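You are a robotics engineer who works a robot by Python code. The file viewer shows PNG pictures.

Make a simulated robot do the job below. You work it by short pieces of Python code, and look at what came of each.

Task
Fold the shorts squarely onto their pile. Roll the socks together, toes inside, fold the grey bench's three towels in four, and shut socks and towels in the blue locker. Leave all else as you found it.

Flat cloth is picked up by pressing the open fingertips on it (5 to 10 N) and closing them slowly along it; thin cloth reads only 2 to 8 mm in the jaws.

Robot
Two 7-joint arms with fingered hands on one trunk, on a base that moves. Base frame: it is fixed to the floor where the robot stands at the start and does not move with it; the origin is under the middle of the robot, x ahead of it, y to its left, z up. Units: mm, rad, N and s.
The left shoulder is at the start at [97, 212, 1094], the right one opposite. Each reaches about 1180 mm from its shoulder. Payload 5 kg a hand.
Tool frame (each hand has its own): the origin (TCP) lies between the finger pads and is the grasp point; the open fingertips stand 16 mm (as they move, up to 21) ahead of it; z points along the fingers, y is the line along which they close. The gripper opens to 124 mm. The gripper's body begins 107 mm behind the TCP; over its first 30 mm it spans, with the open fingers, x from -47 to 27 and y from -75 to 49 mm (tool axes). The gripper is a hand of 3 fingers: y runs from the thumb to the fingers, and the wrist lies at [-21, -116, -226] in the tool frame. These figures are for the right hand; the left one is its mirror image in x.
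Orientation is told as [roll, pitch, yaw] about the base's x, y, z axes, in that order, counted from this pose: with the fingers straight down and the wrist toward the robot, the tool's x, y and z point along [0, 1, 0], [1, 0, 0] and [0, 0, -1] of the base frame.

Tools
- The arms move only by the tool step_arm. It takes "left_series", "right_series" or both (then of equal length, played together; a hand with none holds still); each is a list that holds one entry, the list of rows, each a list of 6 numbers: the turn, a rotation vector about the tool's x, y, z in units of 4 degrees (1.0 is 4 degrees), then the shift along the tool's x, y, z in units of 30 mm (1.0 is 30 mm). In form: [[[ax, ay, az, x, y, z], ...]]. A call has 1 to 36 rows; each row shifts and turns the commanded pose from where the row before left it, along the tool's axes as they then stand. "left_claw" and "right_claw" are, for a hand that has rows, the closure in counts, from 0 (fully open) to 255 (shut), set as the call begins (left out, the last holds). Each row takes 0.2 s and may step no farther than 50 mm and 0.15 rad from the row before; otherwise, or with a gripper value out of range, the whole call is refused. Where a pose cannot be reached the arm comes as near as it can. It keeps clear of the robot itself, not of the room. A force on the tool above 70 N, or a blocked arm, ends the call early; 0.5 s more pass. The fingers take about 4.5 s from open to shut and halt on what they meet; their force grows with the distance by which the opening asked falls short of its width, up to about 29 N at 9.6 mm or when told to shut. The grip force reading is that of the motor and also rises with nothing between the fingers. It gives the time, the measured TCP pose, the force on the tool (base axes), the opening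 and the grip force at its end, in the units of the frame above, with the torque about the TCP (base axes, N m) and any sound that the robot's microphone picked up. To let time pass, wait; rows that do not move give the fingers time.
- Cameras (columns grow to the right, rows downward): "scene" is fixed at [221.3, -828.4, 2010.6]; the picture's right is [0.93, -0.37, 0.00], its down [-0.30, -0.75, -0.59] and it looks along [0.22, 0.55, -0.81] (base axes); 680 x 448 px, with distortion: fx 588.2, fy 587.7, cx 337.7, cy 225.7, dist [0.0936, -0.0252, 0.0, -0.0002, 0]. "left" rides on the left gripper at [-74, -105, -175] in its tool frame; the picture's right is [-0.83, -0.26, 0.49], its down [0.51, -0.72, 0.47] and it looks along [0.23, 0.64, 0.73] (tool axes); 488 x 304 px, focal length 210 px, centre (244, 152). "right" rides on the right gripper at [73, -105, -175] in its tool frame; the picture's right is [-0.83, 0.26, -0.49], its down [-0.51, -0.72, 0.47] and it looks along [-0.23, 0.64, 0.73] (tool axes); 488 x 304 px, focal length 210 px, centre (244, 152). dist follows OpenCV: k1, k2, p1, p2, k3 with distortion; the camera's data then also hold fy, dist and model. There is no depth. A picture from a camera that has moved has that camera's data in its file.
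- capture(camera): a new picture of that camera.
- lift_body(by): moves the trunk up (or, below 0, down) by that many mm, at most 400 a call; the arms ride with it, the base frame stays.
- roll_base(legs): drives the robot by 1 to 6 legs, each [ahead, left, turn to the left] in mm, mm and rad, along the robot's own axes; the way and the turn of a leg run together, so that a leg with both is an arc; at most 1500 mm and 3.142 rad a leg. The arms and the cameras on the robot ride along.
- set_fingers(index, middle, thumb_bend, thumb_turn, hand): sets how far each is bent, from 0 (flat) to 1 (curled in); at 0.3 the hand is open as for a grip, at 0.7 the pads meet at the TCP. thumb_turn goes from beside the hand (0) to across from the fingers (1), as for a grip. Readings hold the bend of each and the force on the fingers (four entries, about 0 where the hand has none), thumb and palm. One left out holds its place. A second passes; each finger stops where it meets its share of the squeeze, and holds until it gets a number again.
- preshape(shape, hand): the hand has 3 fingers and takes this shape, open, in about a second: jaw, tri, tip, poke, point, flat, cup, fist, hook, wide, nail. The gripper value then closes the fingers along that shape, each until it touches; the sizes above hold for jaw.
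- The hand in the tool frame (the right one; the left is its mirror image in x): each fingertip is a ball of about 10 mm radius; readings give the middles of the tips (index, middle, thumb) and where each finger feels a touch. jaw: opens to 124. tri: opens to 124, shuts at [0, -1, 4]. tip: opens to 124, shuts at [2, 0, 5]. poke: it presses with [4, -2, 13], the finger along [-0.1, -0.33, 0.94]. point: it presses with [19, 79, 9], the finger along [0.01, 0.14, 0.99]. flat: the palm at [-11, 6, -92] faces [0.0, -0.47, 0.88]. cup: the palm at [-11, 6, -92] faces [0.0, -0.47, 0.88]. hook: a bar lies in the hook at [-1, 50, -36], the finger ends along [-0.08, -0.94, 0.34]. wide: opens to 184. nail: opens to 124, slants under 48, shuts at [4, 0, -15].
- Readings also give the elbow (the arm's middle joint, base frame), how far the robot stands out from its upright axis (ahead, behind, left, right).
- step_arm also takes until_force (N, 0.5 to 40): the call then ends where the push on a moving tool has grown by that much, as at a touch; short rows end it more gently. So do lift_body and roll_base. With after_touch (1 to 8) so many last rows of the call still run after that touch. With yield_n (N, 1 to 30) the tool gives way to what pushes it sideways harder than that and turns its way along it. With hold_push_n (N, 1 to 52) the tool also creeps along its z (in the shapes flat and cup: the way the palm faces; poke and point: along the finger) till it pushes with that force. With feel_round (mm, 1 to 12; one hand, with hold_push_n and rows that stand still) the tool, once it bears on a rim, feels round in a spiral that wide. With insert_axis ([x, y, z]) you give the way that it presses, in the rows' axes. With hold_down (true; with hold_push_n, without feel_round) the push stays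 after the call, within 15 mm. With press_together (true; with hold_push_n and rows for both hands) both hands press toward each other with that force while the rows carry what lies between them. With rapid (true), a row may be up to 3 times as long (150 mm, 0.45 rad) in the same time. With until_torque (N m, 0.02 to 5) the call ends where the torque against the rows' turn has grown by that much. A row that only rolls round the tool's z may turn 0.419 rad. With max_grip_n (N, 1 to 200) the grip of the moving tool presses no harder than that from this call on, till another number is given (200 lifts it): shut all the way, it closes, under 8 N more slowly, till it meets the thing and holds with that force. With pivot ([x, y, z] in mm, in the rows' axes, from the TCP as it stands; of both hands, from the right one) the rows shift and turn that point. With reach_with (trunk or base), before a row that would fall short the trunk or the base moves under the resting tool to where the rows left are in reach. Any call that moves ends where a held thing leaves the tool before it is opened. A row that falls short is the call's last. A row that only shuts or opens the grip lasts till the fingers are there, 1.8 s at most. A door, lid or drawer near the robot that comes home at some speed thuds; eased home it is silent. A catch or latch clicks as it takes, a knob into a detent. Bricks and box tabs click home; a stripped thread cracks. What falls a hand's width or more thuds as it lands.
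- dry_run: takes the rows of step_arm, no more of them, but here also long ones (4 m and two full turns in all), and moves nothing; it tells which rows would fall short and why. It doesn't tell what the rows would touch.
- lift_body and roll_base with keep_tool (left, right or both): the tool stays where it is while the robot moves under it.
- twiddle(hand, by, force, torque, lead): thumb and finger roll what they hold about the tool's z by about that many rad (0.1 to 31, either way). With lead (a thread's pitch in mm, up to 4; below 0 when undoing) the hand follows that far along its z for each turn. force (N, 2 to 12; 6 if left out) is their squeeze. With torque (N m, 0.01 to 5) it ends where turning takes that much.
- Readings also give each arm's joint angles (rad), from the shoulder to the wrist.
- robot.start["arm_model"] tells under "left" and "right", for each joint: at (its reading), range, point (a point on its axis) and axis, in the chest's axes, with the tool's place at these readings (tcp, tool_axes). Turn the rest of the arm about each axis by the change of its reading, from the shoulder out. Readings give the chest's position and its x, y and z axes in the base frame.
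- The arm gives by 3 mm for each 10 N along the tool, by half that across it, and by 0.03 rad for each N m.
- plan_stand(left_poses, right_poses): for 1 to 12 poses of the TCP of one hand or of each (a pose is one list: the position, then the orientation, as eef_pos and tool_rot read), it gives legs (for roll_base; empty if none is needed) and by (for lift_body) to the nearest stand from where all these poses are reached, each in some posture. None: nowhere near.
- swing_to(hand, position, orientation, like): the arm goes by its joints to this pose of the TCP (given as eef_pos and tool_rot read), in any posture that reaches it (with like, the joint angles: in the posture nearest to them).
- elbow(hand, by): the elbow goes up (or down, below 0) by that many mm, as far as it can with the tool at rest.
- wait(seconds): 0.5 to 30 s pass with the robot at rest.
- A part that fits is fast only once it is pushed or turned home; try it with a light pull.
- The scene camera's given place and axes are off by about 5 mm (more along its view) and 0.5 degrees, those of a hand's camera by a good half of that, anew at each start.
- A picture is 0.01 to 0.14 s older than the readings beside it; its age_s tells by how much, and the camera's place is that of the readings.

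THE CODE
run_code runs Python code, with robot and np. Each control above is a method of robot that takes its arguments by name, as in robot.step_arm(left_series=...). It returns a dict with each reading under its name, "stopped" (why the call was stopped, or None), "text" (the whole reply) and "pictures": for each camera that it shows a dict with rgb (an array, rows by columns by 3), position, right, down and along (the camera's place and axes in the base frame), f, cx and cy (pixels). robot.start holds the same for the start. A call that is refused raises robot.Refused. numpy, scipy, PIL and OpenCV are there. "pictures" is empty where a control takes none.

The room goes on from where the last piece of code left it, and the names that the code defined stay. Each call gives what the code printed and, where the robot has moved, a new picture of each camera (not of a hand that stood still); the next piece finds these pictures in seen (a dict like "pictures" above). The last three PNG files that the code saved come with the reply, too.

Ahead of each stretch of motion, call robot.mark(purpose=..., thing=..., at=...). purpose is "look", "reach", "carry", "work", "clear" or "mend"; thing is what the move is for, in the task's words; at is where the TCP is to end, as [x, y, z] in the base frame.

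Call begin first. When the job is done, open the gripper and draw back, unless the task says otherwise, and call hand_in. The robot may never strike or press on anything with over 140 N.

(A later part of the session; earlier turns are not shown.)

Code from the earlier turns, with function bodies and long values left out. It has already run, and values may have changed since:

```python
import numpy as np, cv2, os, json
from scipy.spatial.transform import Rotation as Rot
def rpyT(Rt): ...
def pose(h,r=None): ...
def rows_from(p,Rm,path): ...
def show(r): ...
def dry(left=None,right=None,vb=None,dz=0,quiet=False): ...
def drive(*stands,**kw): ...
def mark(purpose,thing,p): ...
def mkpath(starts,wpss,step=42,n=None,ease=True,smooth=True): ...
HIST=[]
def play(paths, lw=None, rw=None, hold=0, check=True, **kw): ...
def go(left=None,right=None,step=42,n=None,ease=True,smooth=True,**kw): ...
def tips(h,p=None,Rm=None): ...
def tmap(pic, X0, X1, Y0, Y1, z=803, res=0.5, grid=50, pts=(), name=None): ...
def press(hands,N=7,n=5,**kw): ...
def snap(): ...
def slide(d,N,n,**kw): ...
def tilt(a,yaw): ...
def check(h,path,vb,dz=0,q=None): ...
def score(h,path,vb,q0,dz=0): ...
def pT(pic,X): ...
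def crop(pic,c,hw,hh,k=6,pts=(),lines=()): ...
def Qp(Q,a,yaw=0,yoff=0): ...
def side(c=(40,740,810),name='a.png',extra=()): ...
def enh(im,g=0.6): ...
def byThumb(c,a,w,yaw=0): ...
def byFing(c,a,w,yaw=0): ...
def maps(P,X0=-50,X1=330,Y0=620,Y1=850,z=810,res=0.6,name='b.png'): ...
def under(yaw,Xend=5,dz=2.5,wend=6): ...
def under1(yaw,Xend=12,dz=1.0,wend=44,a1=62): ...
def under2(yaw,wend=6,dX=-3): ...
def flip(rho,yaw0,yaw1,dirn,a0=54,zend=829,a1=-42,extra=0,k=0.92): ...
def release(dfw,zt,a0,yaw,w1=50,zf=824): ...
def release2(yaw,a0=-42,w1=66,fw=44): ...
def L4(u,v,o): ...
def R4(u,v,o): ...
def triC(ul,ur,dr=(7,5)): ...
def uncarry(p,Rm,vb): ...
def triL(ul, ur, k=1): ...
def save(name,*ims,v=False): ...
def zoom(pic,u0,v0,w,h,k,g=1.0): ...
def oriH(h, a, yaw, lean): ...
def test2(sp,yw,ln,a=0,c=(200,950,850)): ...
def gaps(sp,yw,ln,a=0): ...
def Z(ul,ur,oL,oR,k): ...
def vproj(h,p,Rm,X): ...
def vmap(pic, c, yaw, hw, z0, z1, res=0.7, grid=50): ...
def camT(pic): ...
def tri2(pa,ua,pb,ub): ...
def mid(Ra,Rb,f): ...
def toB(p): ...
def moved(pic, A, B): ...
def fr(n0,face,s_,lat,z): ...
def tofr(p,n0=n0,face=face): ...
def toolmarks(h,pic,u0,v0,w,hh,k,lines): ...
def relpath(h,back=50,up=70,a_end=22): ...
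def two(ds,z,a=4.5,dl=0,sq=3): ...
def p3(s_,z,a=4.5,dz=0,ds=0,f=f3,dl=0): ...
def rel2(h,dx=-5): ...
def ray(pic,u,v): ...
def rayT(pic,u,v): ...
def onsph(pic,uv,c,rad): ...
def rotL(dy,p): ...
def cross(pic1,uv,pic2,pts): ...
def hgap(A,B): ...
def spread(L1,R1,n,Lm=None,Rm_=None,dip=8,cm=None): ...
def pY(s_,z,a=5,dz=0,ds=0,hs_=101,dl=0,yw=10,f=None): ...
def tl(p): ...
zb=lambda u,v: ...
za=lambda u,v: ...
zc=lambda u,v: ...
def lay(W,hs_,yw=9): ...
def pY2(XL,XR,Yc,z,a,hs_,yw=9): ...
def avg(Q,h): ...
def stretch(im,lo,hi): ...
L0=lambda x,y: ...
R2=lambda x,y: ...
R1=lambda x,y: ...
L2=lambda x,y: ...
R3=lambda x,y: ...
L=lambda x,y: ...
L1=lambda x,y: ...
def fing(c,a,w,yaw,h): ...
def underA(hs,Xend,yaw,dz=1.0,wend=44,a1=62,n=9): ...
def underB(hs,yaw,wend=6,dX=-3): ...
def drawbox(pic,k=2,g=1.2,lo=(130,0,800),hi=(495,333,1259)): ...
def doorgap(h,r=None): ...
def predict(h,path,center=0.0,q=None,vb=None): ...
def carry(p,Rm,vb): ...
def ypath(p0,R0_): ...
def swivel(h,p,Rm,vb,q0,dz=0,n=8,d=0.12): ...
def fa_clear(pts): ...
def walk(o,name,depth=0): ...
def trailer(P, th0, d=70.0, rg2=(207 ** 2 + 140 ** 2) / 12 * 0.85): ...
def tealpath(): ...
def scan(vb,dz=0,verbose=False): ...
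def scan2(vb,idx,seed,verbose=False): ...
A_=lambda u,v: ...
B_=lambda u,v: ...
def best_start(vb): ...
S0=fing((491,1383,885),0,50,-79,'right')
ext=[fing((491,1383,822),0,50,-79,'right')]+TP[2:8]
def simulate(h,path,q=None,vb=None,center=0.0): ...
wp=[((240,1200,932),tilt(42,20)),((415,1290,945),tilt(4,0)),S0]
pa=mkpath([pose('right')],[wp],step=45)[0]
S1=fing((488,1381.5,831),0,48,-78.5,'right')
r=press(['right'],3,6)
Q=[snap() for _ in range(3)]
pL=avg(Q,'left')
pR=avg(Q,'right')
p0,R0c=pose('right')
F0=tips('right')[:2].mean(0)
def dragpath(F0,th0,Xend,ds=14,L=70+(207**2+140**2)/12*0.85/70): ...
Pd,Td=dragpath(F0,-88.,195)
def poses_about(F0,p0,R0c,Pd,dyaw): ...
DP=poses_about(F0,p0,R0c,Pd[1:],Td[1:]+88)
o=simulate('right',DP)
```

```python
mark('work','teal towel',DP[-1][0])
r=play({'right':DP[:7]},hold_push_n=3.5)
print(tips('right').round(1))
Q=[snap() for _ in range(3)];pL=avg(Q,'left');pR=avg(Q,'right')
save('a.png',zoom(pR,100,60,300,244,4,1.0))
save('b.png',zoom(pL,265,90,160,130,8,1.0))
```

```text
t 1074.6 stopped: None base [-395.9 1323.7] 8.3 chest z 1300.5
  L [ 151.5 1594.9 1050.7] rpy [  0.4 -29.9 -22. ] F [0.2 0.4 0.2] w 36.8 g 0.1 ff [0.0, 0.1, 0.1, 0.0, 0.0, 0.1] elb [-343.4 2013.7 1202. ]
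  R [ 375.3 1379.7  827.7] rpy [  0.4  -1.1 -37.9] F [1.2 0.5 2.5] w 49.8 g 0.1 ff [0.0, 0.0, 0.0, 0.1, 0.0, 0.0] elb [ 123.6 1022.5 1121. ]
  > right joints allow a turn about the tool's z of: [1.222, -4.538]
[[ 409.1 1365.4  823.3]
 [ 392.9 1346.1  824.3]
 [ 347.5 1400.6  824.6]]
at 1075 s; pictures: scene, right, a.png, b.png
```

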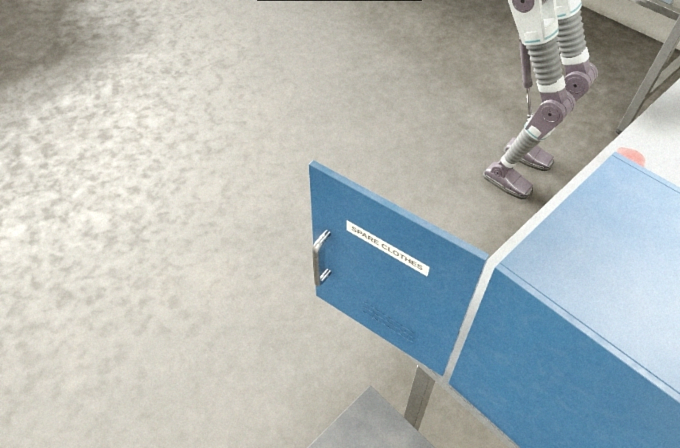

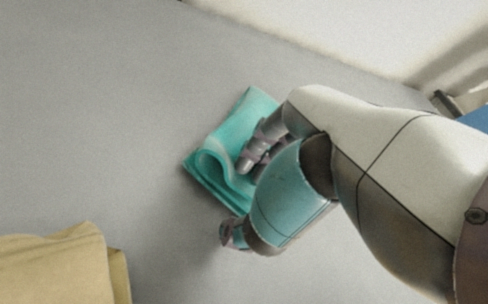

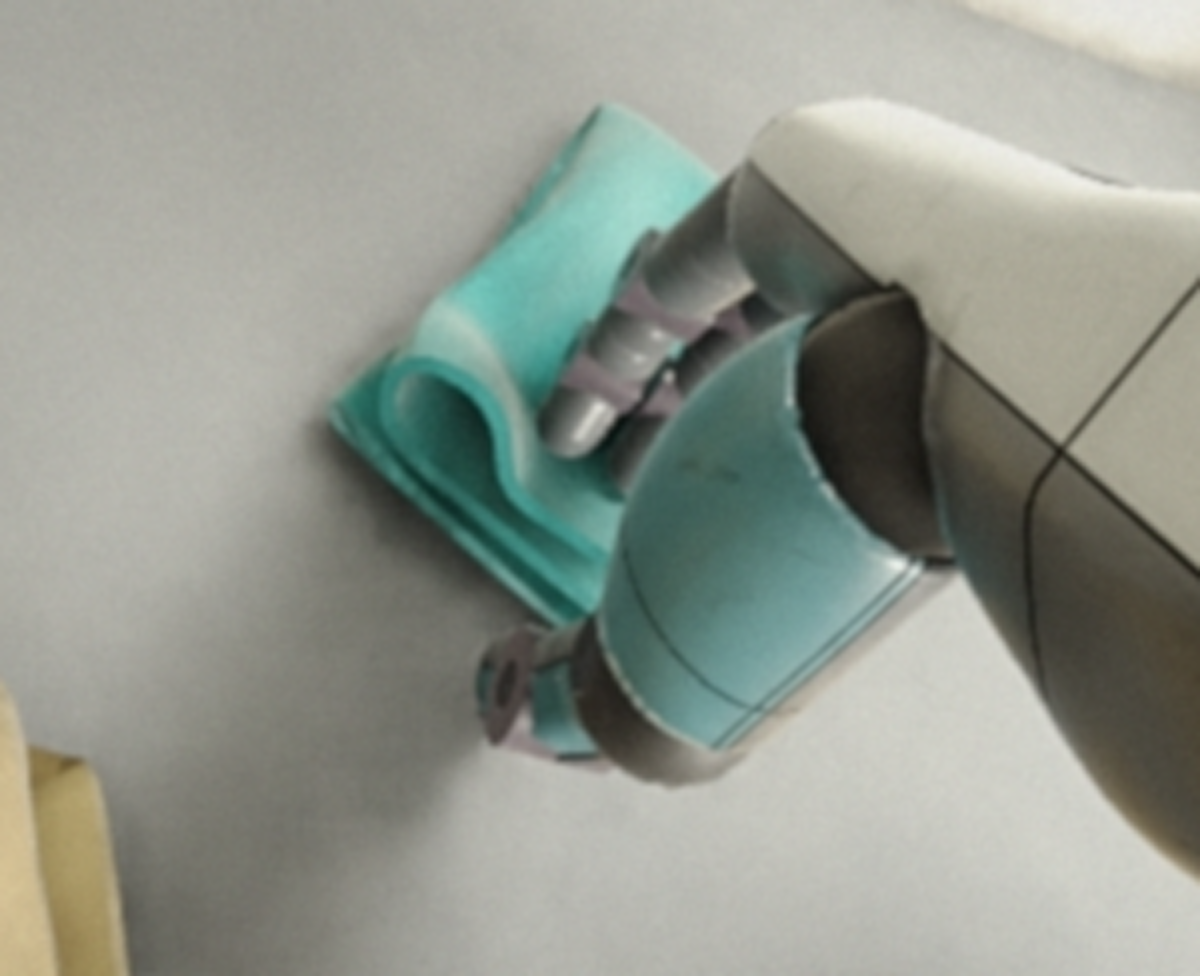

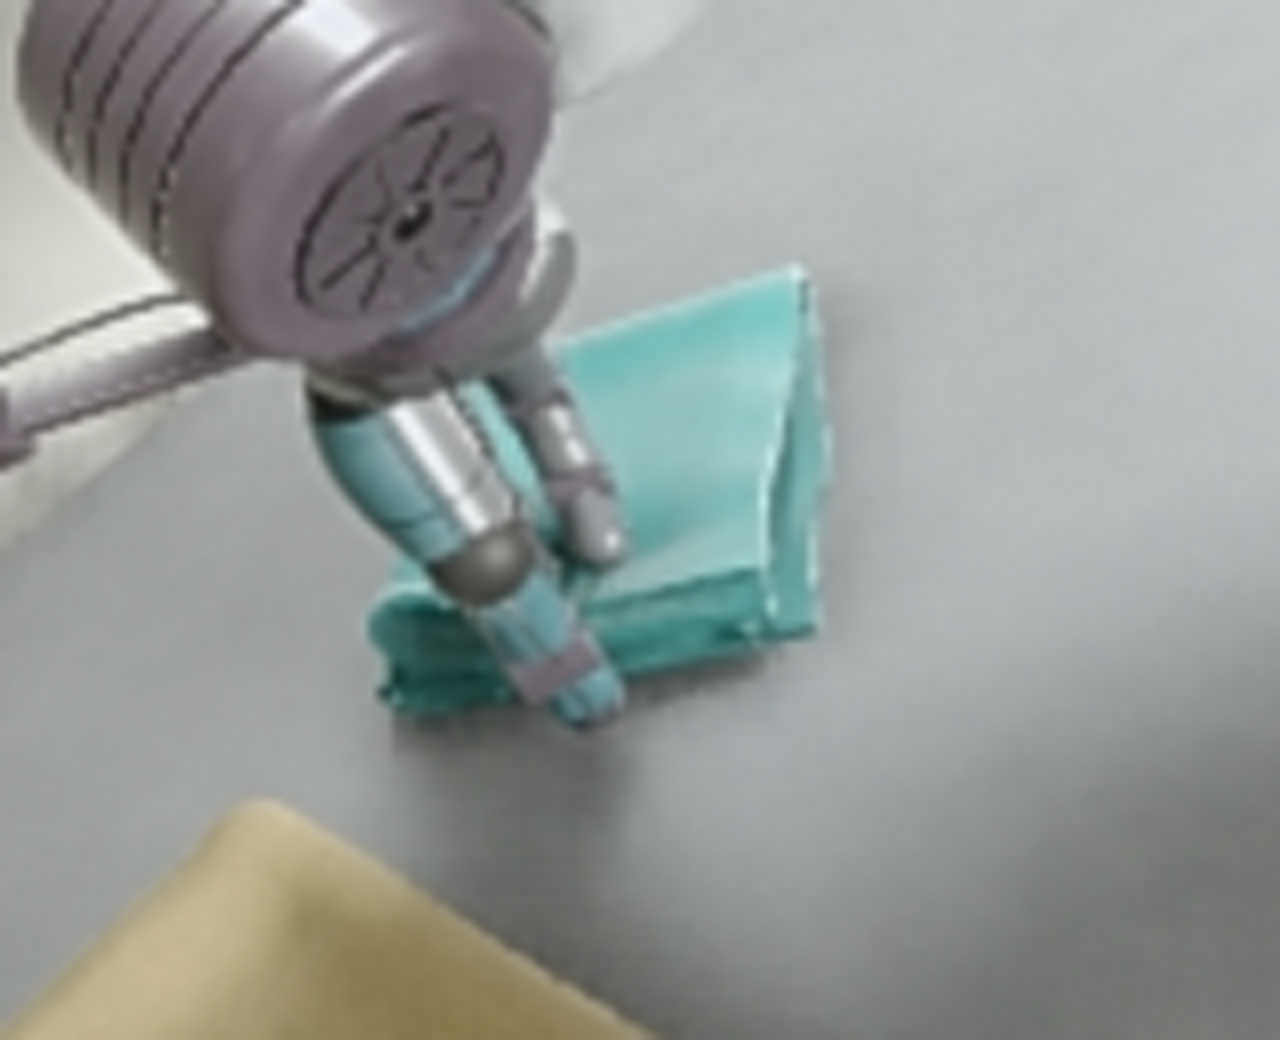

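```python
rows=rows_from(*DP[6],DP[7:])
r=show(robot.step_arm(right_series=[rows],hold_push_n=3.2));HIST.append(r)
print(tips('right').round(1))
Q=[snap() for _ in range(3)];pL=avg(Q,'left');pR=avg(Q,'right')
save('a.png',zoom(pR,0,0,488,304,3,1.0))
save('b.png',tmap(pR,100,420,1170,1490,z=818,res=0.4,pts=tips('right')),tmap(pL,100,420,1170,1490,z=818,res=0.4,pts=tips('right')))
```

```text
t 1078.2 stopped: None base [-395.9 1323.7] 8.2 chest z 1300.5
  L [ 151.7 1595.2 1050.5] rpy [  0.4 -29.9 -22. ] F [0.1 0.4 0.2] w 36.8 g 0.0 ff [0.1, 0.0, 0.0, 0.0, 0.0, 0.1] elb [-343.4 2013.7 1202. ]
  R [ 151.7 1295.5  827.5] rpy [ 0.1 -1.   8.8] F [ 1.8 -0.   3.3] w 50.2 g 0.1 ff [0.0, 0.0, 0.0, 0.0, 0.0, 0.1] elb [  21.6  820.1 1130.1]
  > right joints allow a turn about the tool's z of: [1.396, -1.222]
[[ 185.3 1310.2  823. ]
 [ 188.  1285.7  823.2]
 [ 117.4 1289.6  824.5]]
at 1078 s; pictures: scene, right, a.png, b.png
```

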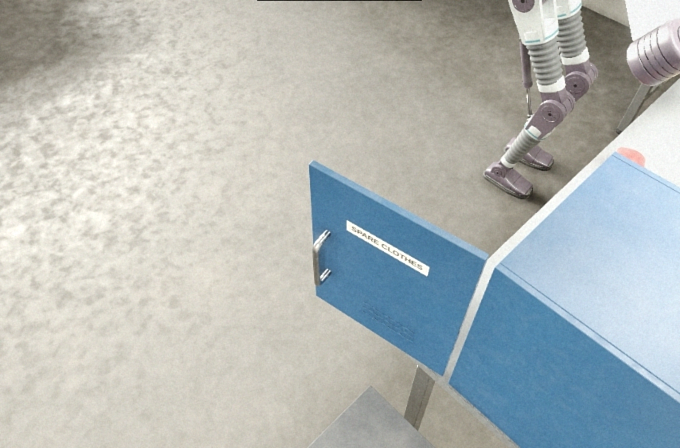

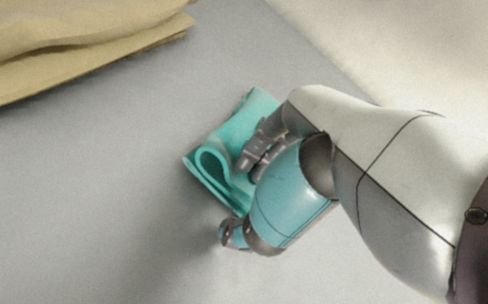

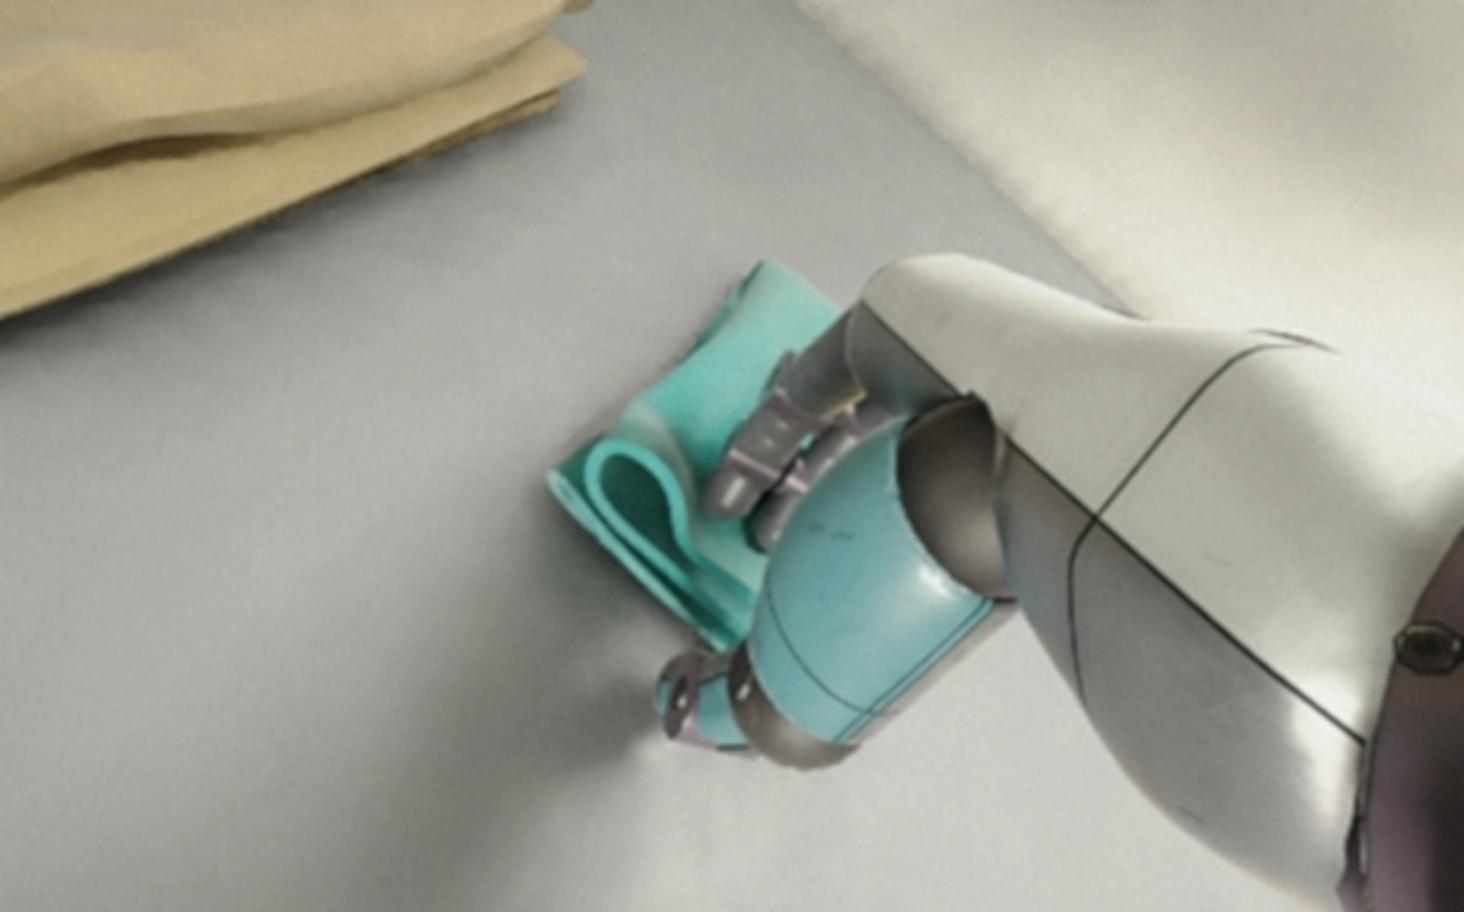

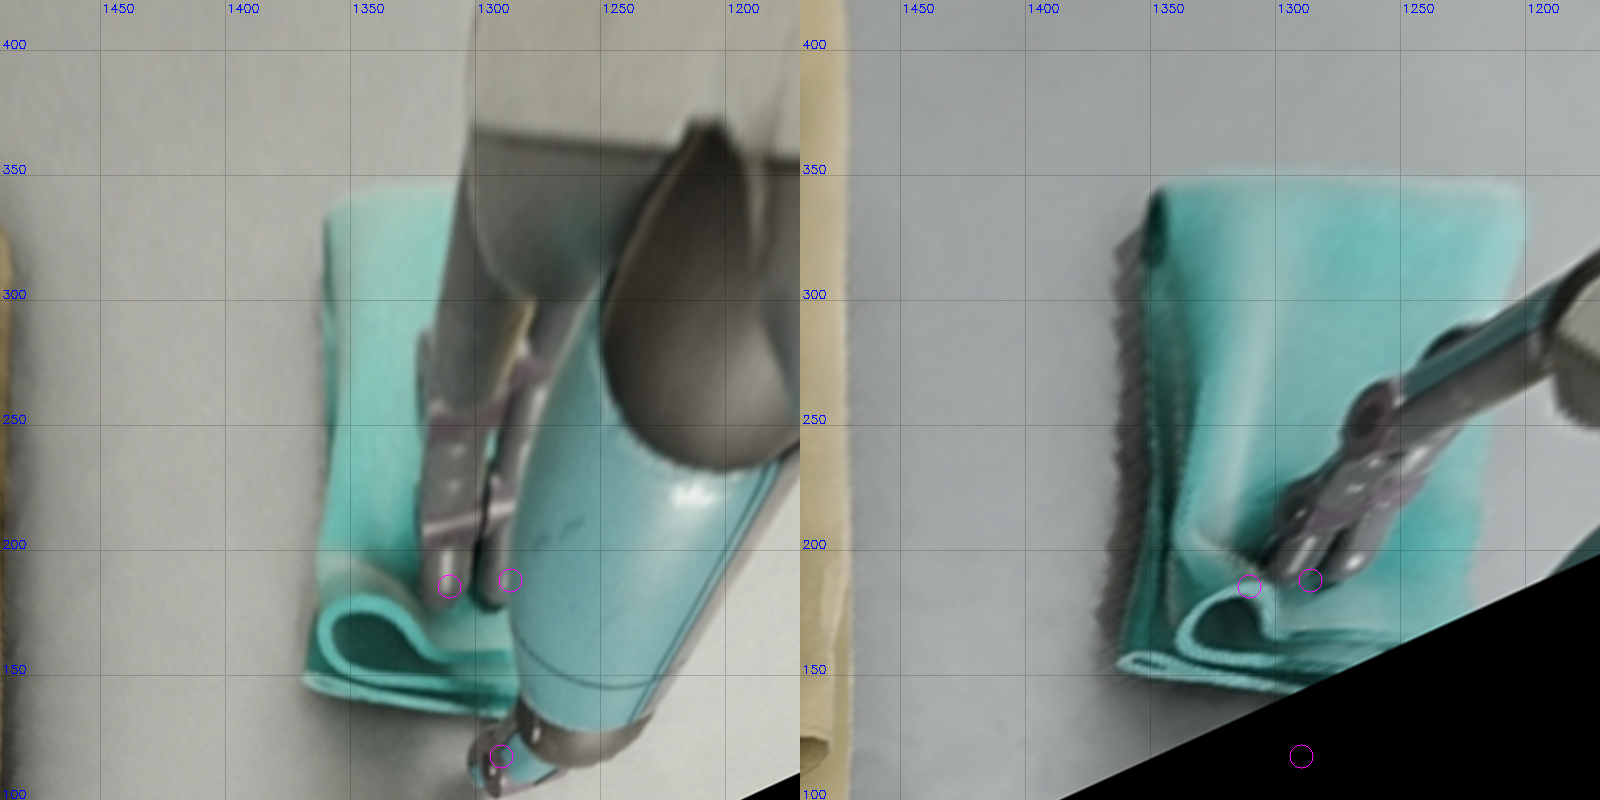

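```python
VB2=(-632,1325,0)
print(scan2(VB2,range(7,16),11))
mark('work','teal towel',pose('right')[0])
r=drive(VB2,keep_tool='right');HIST.append(r)
print(tips('right').round(1),r['right_joint angles'])
Q=[snap() for _ in range(3)];pL=avg(Q,'left');pR=avg(Q,'right')
save('a.png',zoom(pR,100,60,300,244,4,1.0))
save('b.png',zoom(pL,188,100,300,204,4,1.0))
```

```text
(0, 0.24)
t 1084.0 stopped: None base [-634.9 1324.7] -0.3 chest z 1299.6
  L [ -53.7 1513.9 1050.8] rpy [  0.4 -29.9 -30.4] F [0.2 0.2 0.4] w 36.8 g 0.1 ff [0.0, 0.1, 0.0, 0.0, 0.0, 0.0] elb [-482.7 1999.9 1201.9]
  R [ 148.  1294.2  827.8] rpy [ 0.  -0.6  8.3] F [0.3 0.8 2.7] w 50.0 g 0.1 ff [0.0, 0.0, 0.0, 0.0, 0.0, 0.0] elb [-186.8  883.9 1147. ]
[[ 180.7 1308.2  823.5]
 [ 185.1 1283.2  823.5]
 [ 113.7 1288.5  825.1]] [1.607, 0.572, -1.602, 1.655, 0.642, -1.058, 1.185]
at 1084 s; pictures: scene, left, a.png, b.png
```

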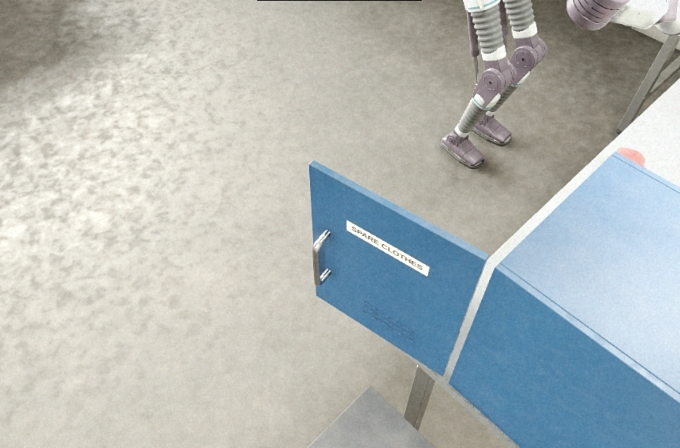

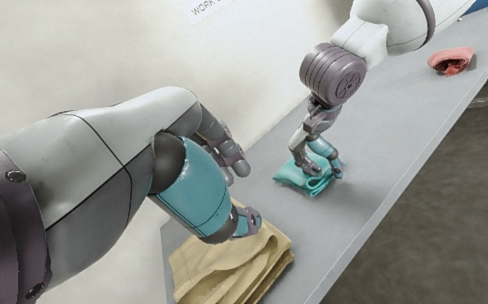

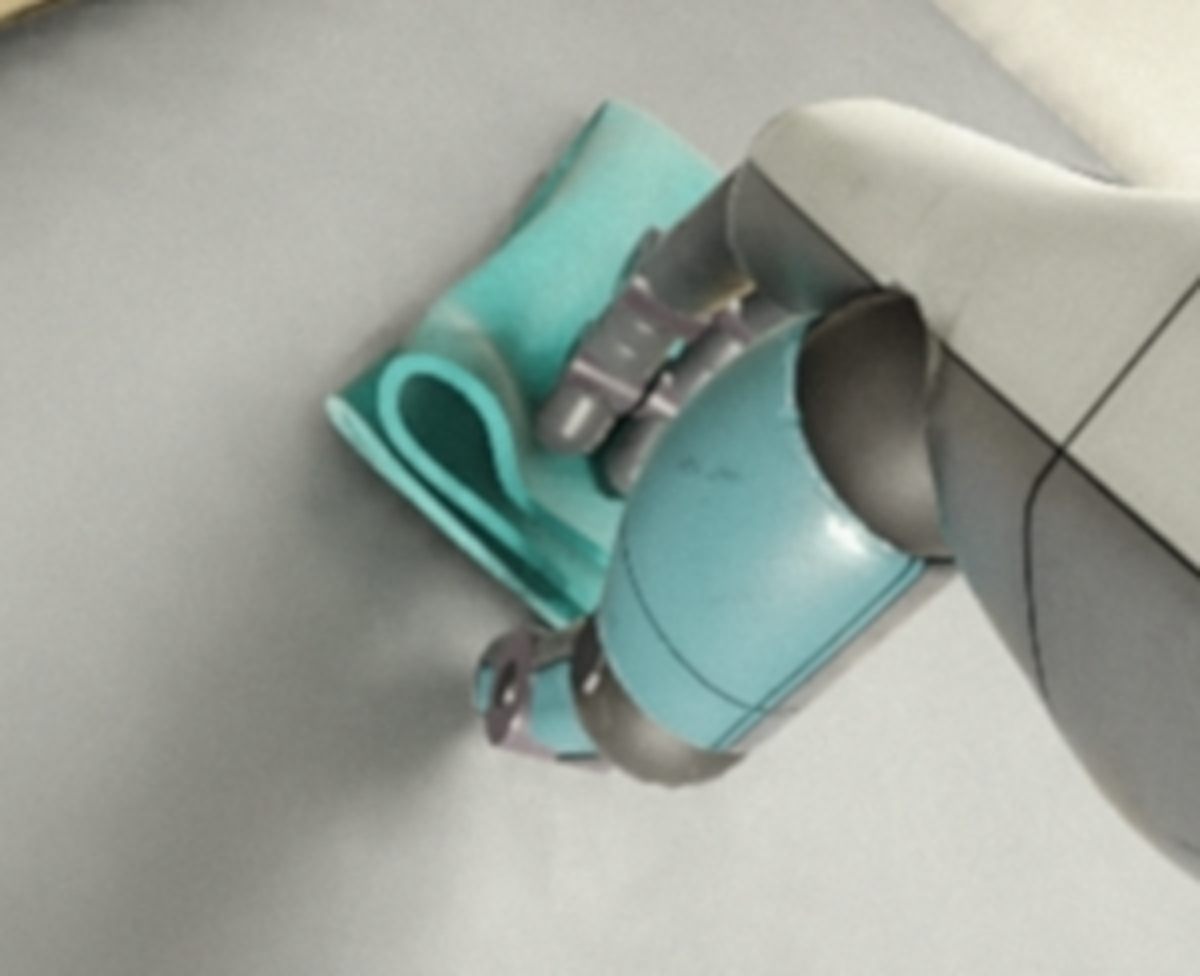

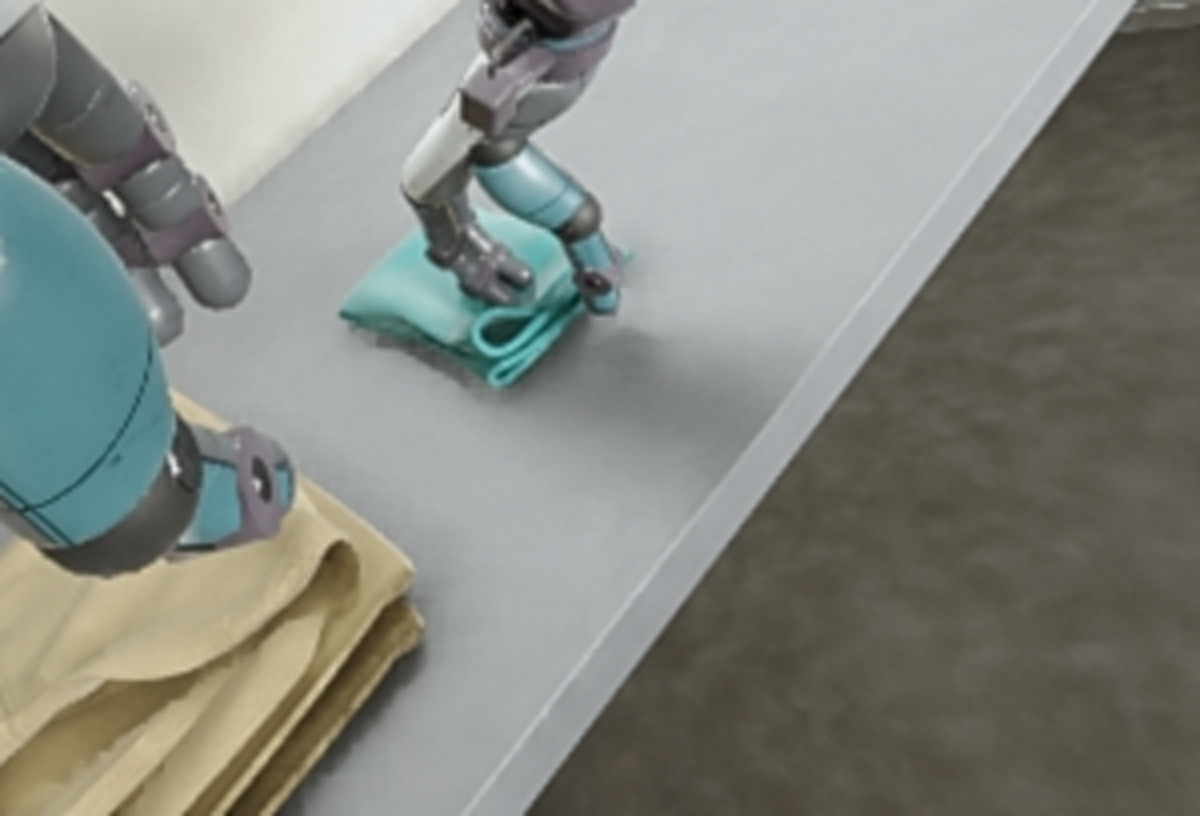

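```python
F=tips('right')[:2].mean(0)
mark('work','teal towel',pose('right')[0]+[60-F[0],0,0])
r=slide({'right':(60-F[0],0)},3,8);HIST.append(r)
print(tips('right').round(1))
Q=[snap() for _ in range(3)];pL=avg(Q,'left');pR=avg(Q,'right')
save('a.png',zoom(pR,0,0,488,304,3,1.0))
save('b.png',tmap(pR,-60,260,1170,1490,z=801,res=0.4,grid=20,pts=tips('right')),tmap(pL,-60,260,1170,1490,z=801,res=0.4,grid=20,pts=tips('right')))
save('c.png',zoom(pL,160,0,120,50,8,1.0),zoom(pL,400,30,88,60,7,1.0))
```

```text
t 1086.1 stopped: None base [-634.9 1324.7] -0.3 chest z 1299.6
  L [ -53.7 1514.  1050.7] rpy [  0.4 -29.9 -30.4] F [0.4 0.1 0.3] w 36.8 g 0.0 ff [0.0, 0.1, 0.1, 0.0, 0.0, 0.1] elb [-482.7 1999.9 1201.9]
  R [  26.8 1293.8  828.1] rpy [ 0.  -1.   8.3] F [ 1.6 -0.1  3.1] w 49.2 g 0.2 ff [0.1, 0.0, 0.0, 0.0, 0.1, 0.1] elb [-226.5  840.9 1122. ]
  > right joints allow a turn about the tool's z of: [1.745, -4.014]
[[  59.1 1306.8  823.3]
 [  62.5 1283.7  823.5]
 [  -9.1 1288.7  824.8]]
at 1086 s; pictures: scene, right, a.png, b.png, c.png
```

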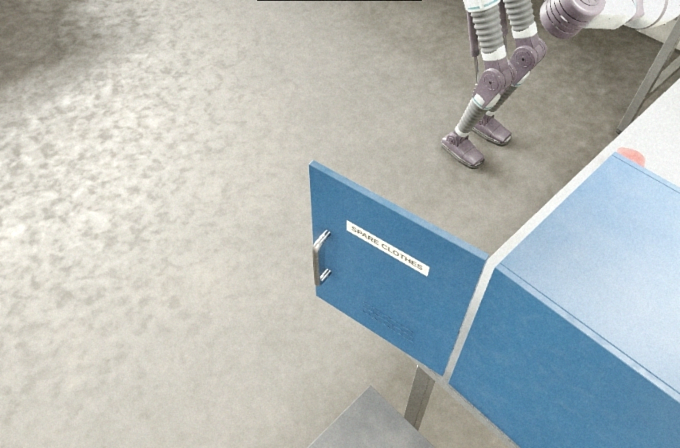

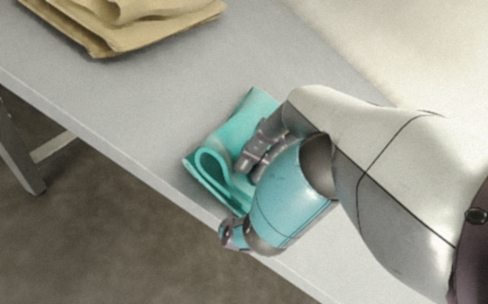

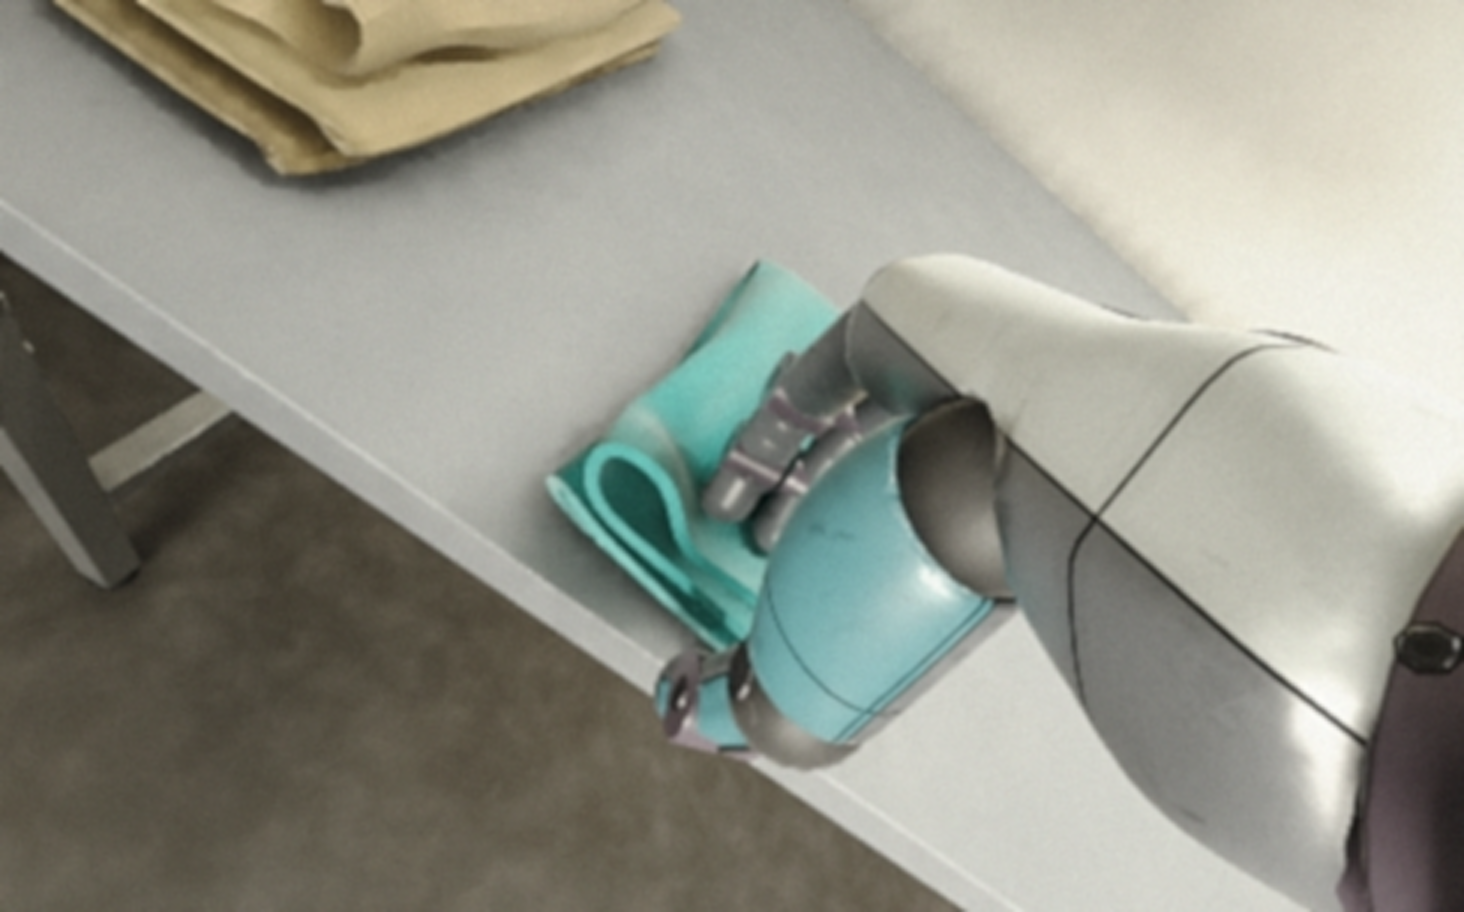

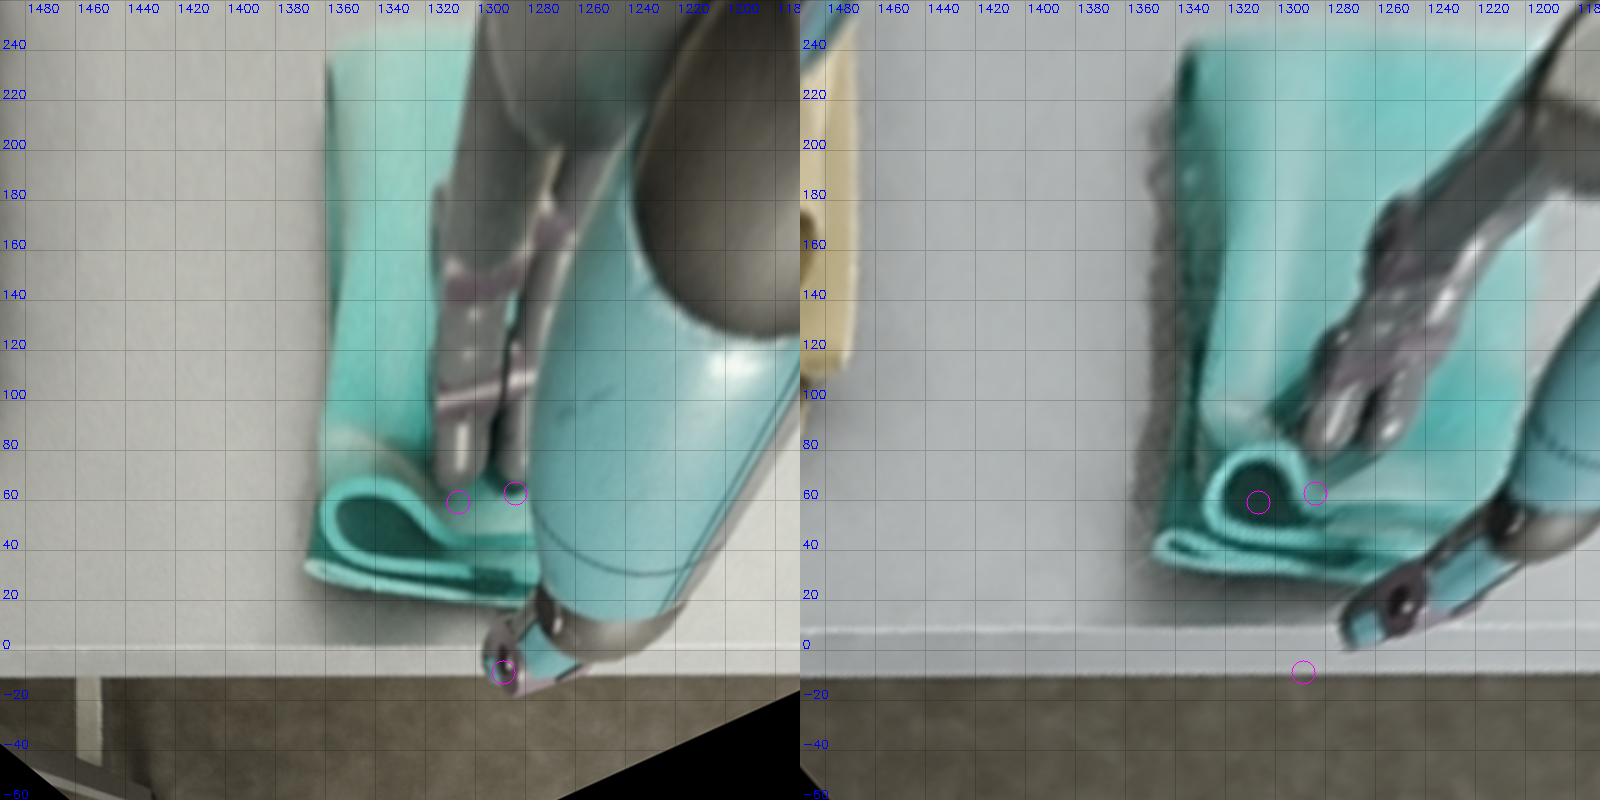

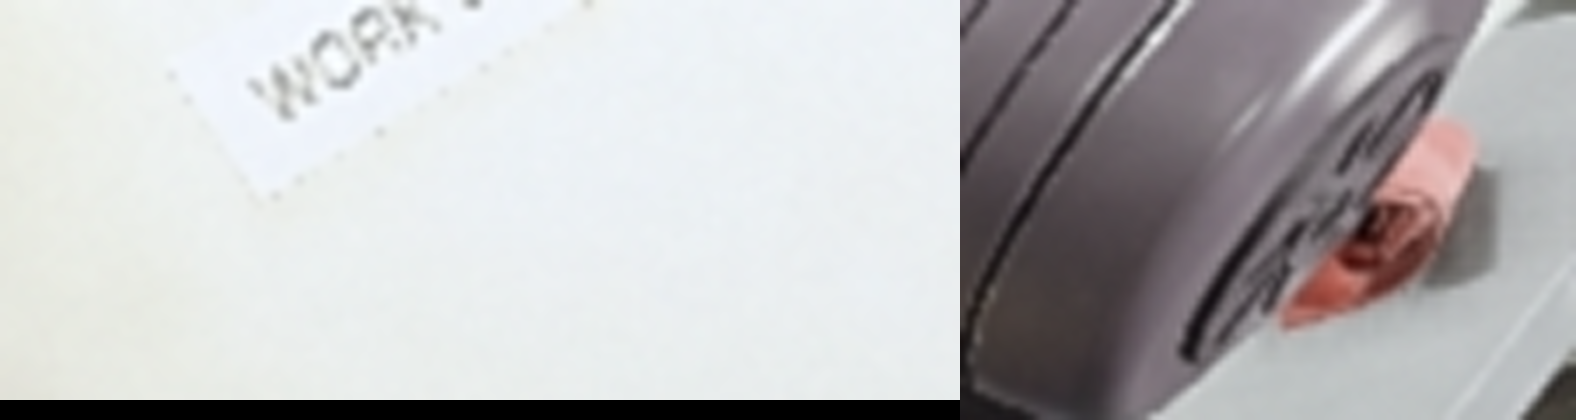

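```python
YT={'right':8.5}
U=underA(['right'],{'right':10},YT)
print(U['right'][-1][0],[hgap(pose('left'),x)[0] for x in U['right']])
o=simulate('right',U['right']);print(o[-1][0].round(2),o[-1][2][3].round())
mark('reach','teal towel',U['right'][-1][0])
r=play(U,rw=44)
print(tips('right').round(1))
Q=[snap() for _ in range(3)];pL=avg(Q,'left');pR=avg(Q,'right')
save('a.png',zoom(pR,100,100,300,204,4,1.0))
save('b.png',zoom(pL,288,140,170,130,7,1.0))
```

```text
[  -8.6 1296.1  798.5] [143, 161, 181, 203, 212, 215, 220, 225, 233]
[ 1.1  0.7 -1.7  1.9 -1.2 -1.4  2. ] [-329.  843.  989.]
t 1088.4 stopped: None base [-634.9 1324.7] -0.3 chest z 1299.6
  L [ -53.5 1514.  1050.9] rpy [  0.5 -29.9 -30.4] F [0.4 0.5 0.4] w 36.8 g 0.1 ff [0.0, 0.0, 0.0, 0.0, 0.1, 0.1] elb [-482.7 1999.9 1201.9]
  R [  -9.6 1295.3  797.7] rpy [  0.  -61.7   8.4] F [1.1 0.5 3.6] w 43.8 g 0.1 ff [0.1, 0.1, 0.0, 0.0, 0.0, 0.0] elb [-325.4  842.4  992. ]
  > right joints allow a turn about the tool's z of: [3.142, -5.061]
[[   8.3 1305.8  822.9]
 [  12.1 1281.8  823.7]
 [ -22.7 1293.8  766.9]]
at 1088 s; pictures: scene, right, a.png, b.png
```

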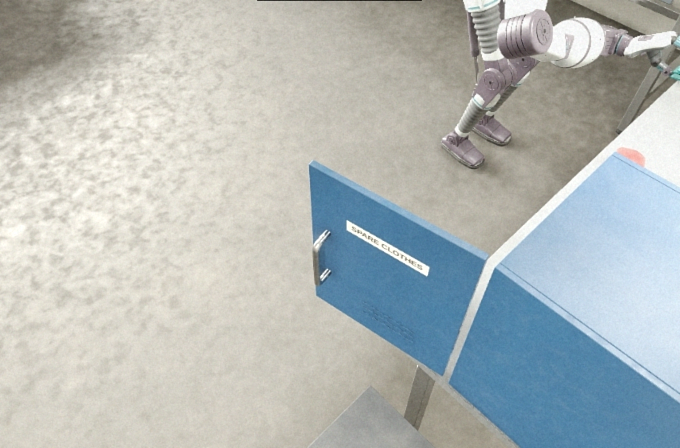

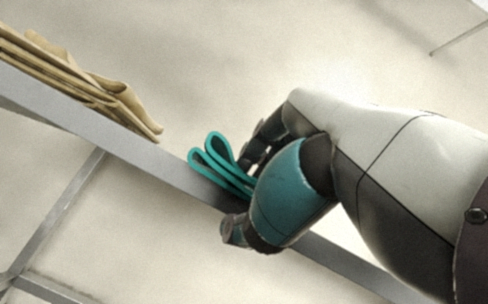

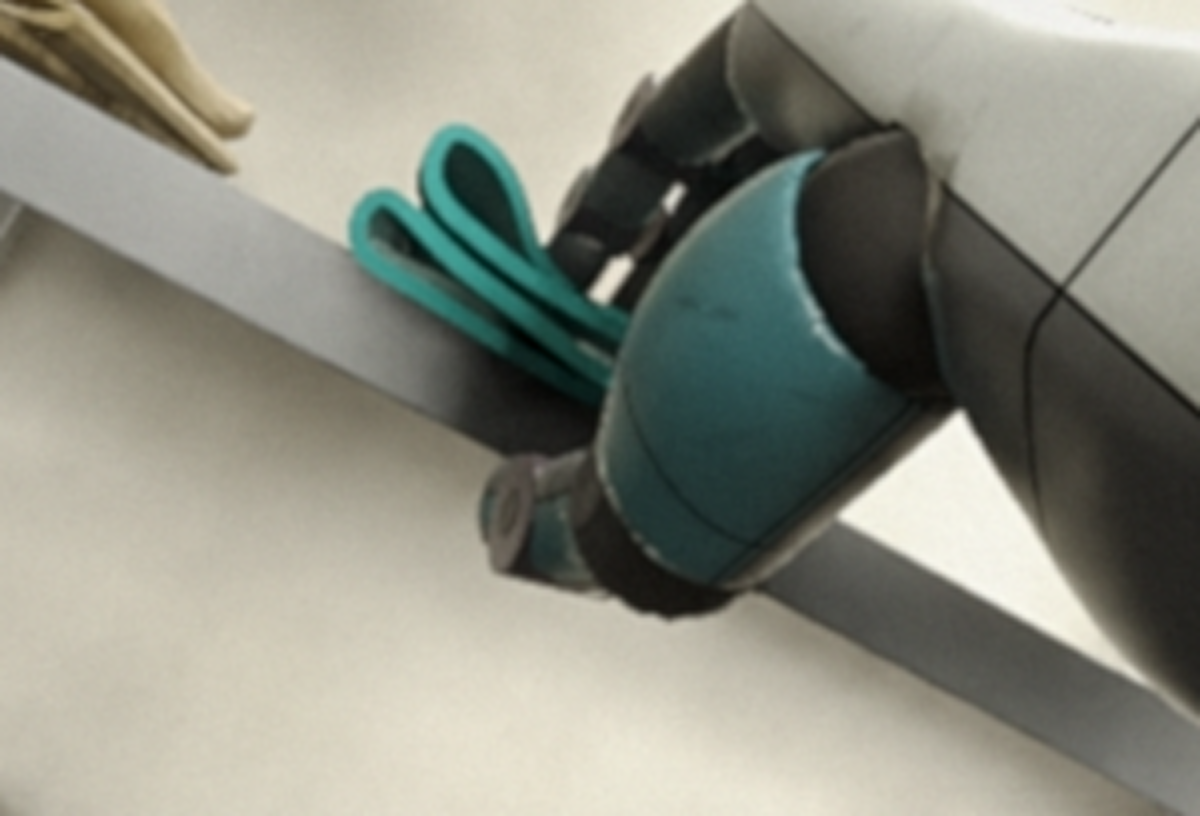

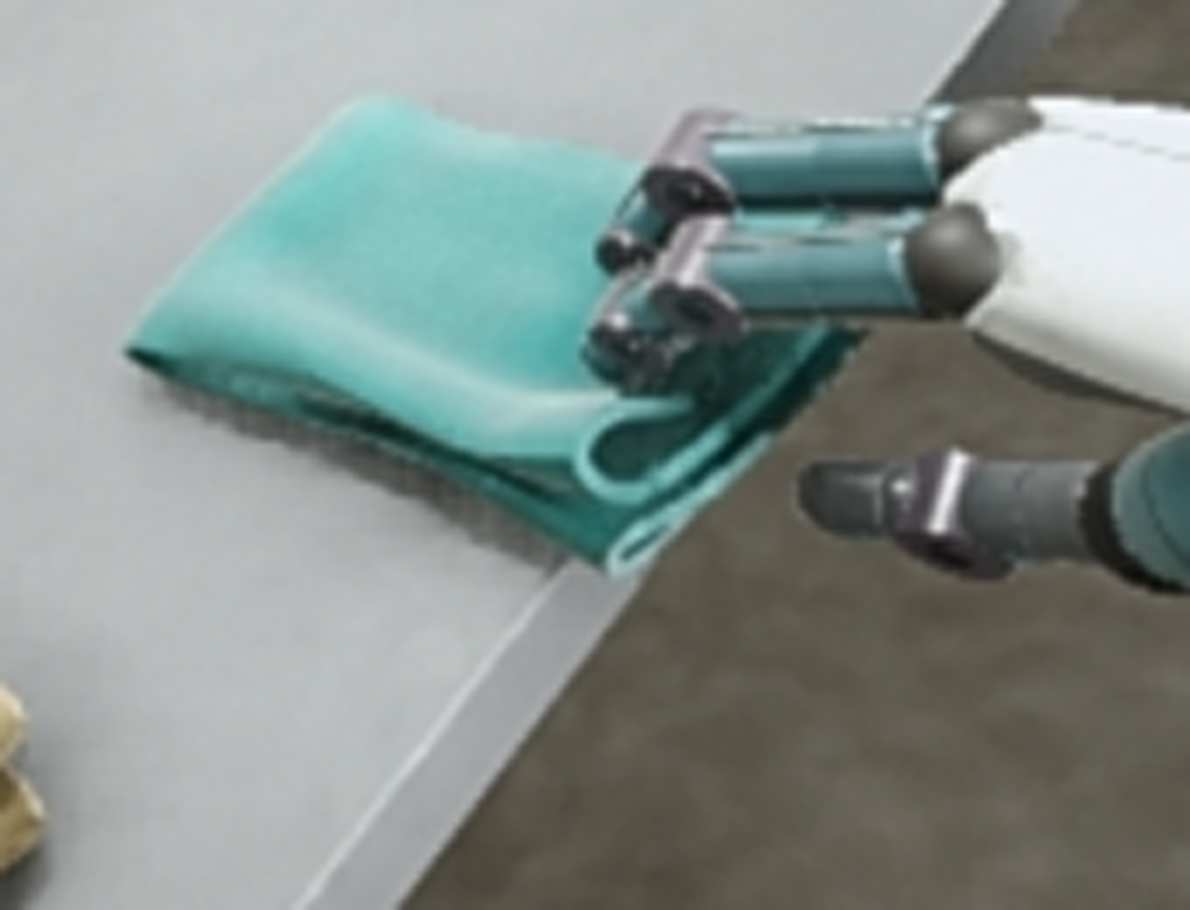

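```python
A_=lambda u,v:(288+u/7,140+v/7);B_=lambda u,v:(100+u/4,100+v/4)
print('low loop',tri2(pL,A_(612,560),pR,B_(362,208)))
print('top loop',tri2(pL,A_(582,445),pR,B_(440,135)))
print('thumb',tri2(pL,A_(822,497),pR,B_(510,500)))
save('b.png',tmap(pL,-60,220,1170,1400,z=808,res=0.3,grid=20))
U=underB(['right'],YT)
for p_,R_ in U['right']: print(p_.round(1),round(rpyT(R_)[1]))
```

```text
low loop (array([ -11.8, 1359.6,  812. ]), [6.2, 6.2])
top loop (array([  -8.2, 1350.7,  840. ]), [8.6, 8.6])
thumb (array([ -14.1, 1293.7,  767.6]), [6.1, 6.1])
[  -9.2 1295.3  797.5] -63
[  -7.7 1295.5  799.7] -63
[  -6.2 1295.7  802. ] -64
[  -4.8 1296.   804.3] -65
[  -4.6 1296.1  807.4] -63
[  -4.9 1296.2  811.1] -61
[  -5.  1296.3  814.7] -57
[  -5.  1296.4  817.9] -54
[  -5.  1296.4  817.9] -54
[  -5.  1296.4  817.9] -54
at 1088 s; pictures: b.png
```

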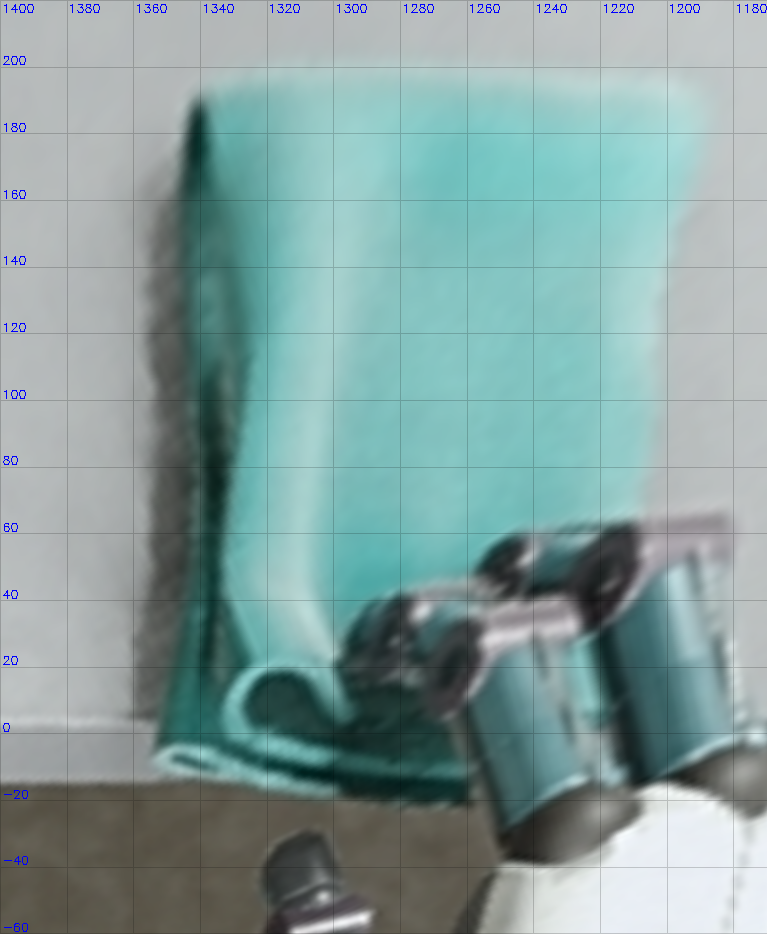

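```python
r=play(U,rw=0)
print(tips('right').round(1),r['right_finger forces'])
Q=[snap() for _ in range(3)];pL=avg(Q,'left');pR=avg(Q,'right')
save('a.png',zoom(pR,150,120,150,130,8,0.8))
save('b.png',zoom(pL,288,140,170,130,7,1.0))
```

```text
t 1090.9 stopped: None base [-634.9 1324.7] -0.3 chest z 1299.1
  L [ -53.3 1513.9 1050.6] rpy [  0.4 -29.9 -30.4] F [0.3 0.5 0.3] w 36.8 g 0.0 ff [0.0, 0.0, 0.0, 0.1, 0.1, 0.0] elb [-482.  2000.6 1201. ]
  R [  -5.5 1296.9  815.8] rpy [ -0.1 -53.9   8.6] F [ 0.3 -0.   0. ] w 13.6 g 16.8 ff [0.0, 0.0, 0.0, 0.1, 0.1, 0.1] elb [-317.7  829.5 1010.1]
  > right joints allow a turn about the tool's z of: [3.142, -5.411]
[[  12.  1308.1  833.8]
 [  16.6 1283.9  836.2]
 [  -6.  1297.5  810.2]] [0.0, 0.0, 0.0, 0.1, 0.1, 0.1]
at 1091 s; pictures: scene, right, a.png, b.png
```

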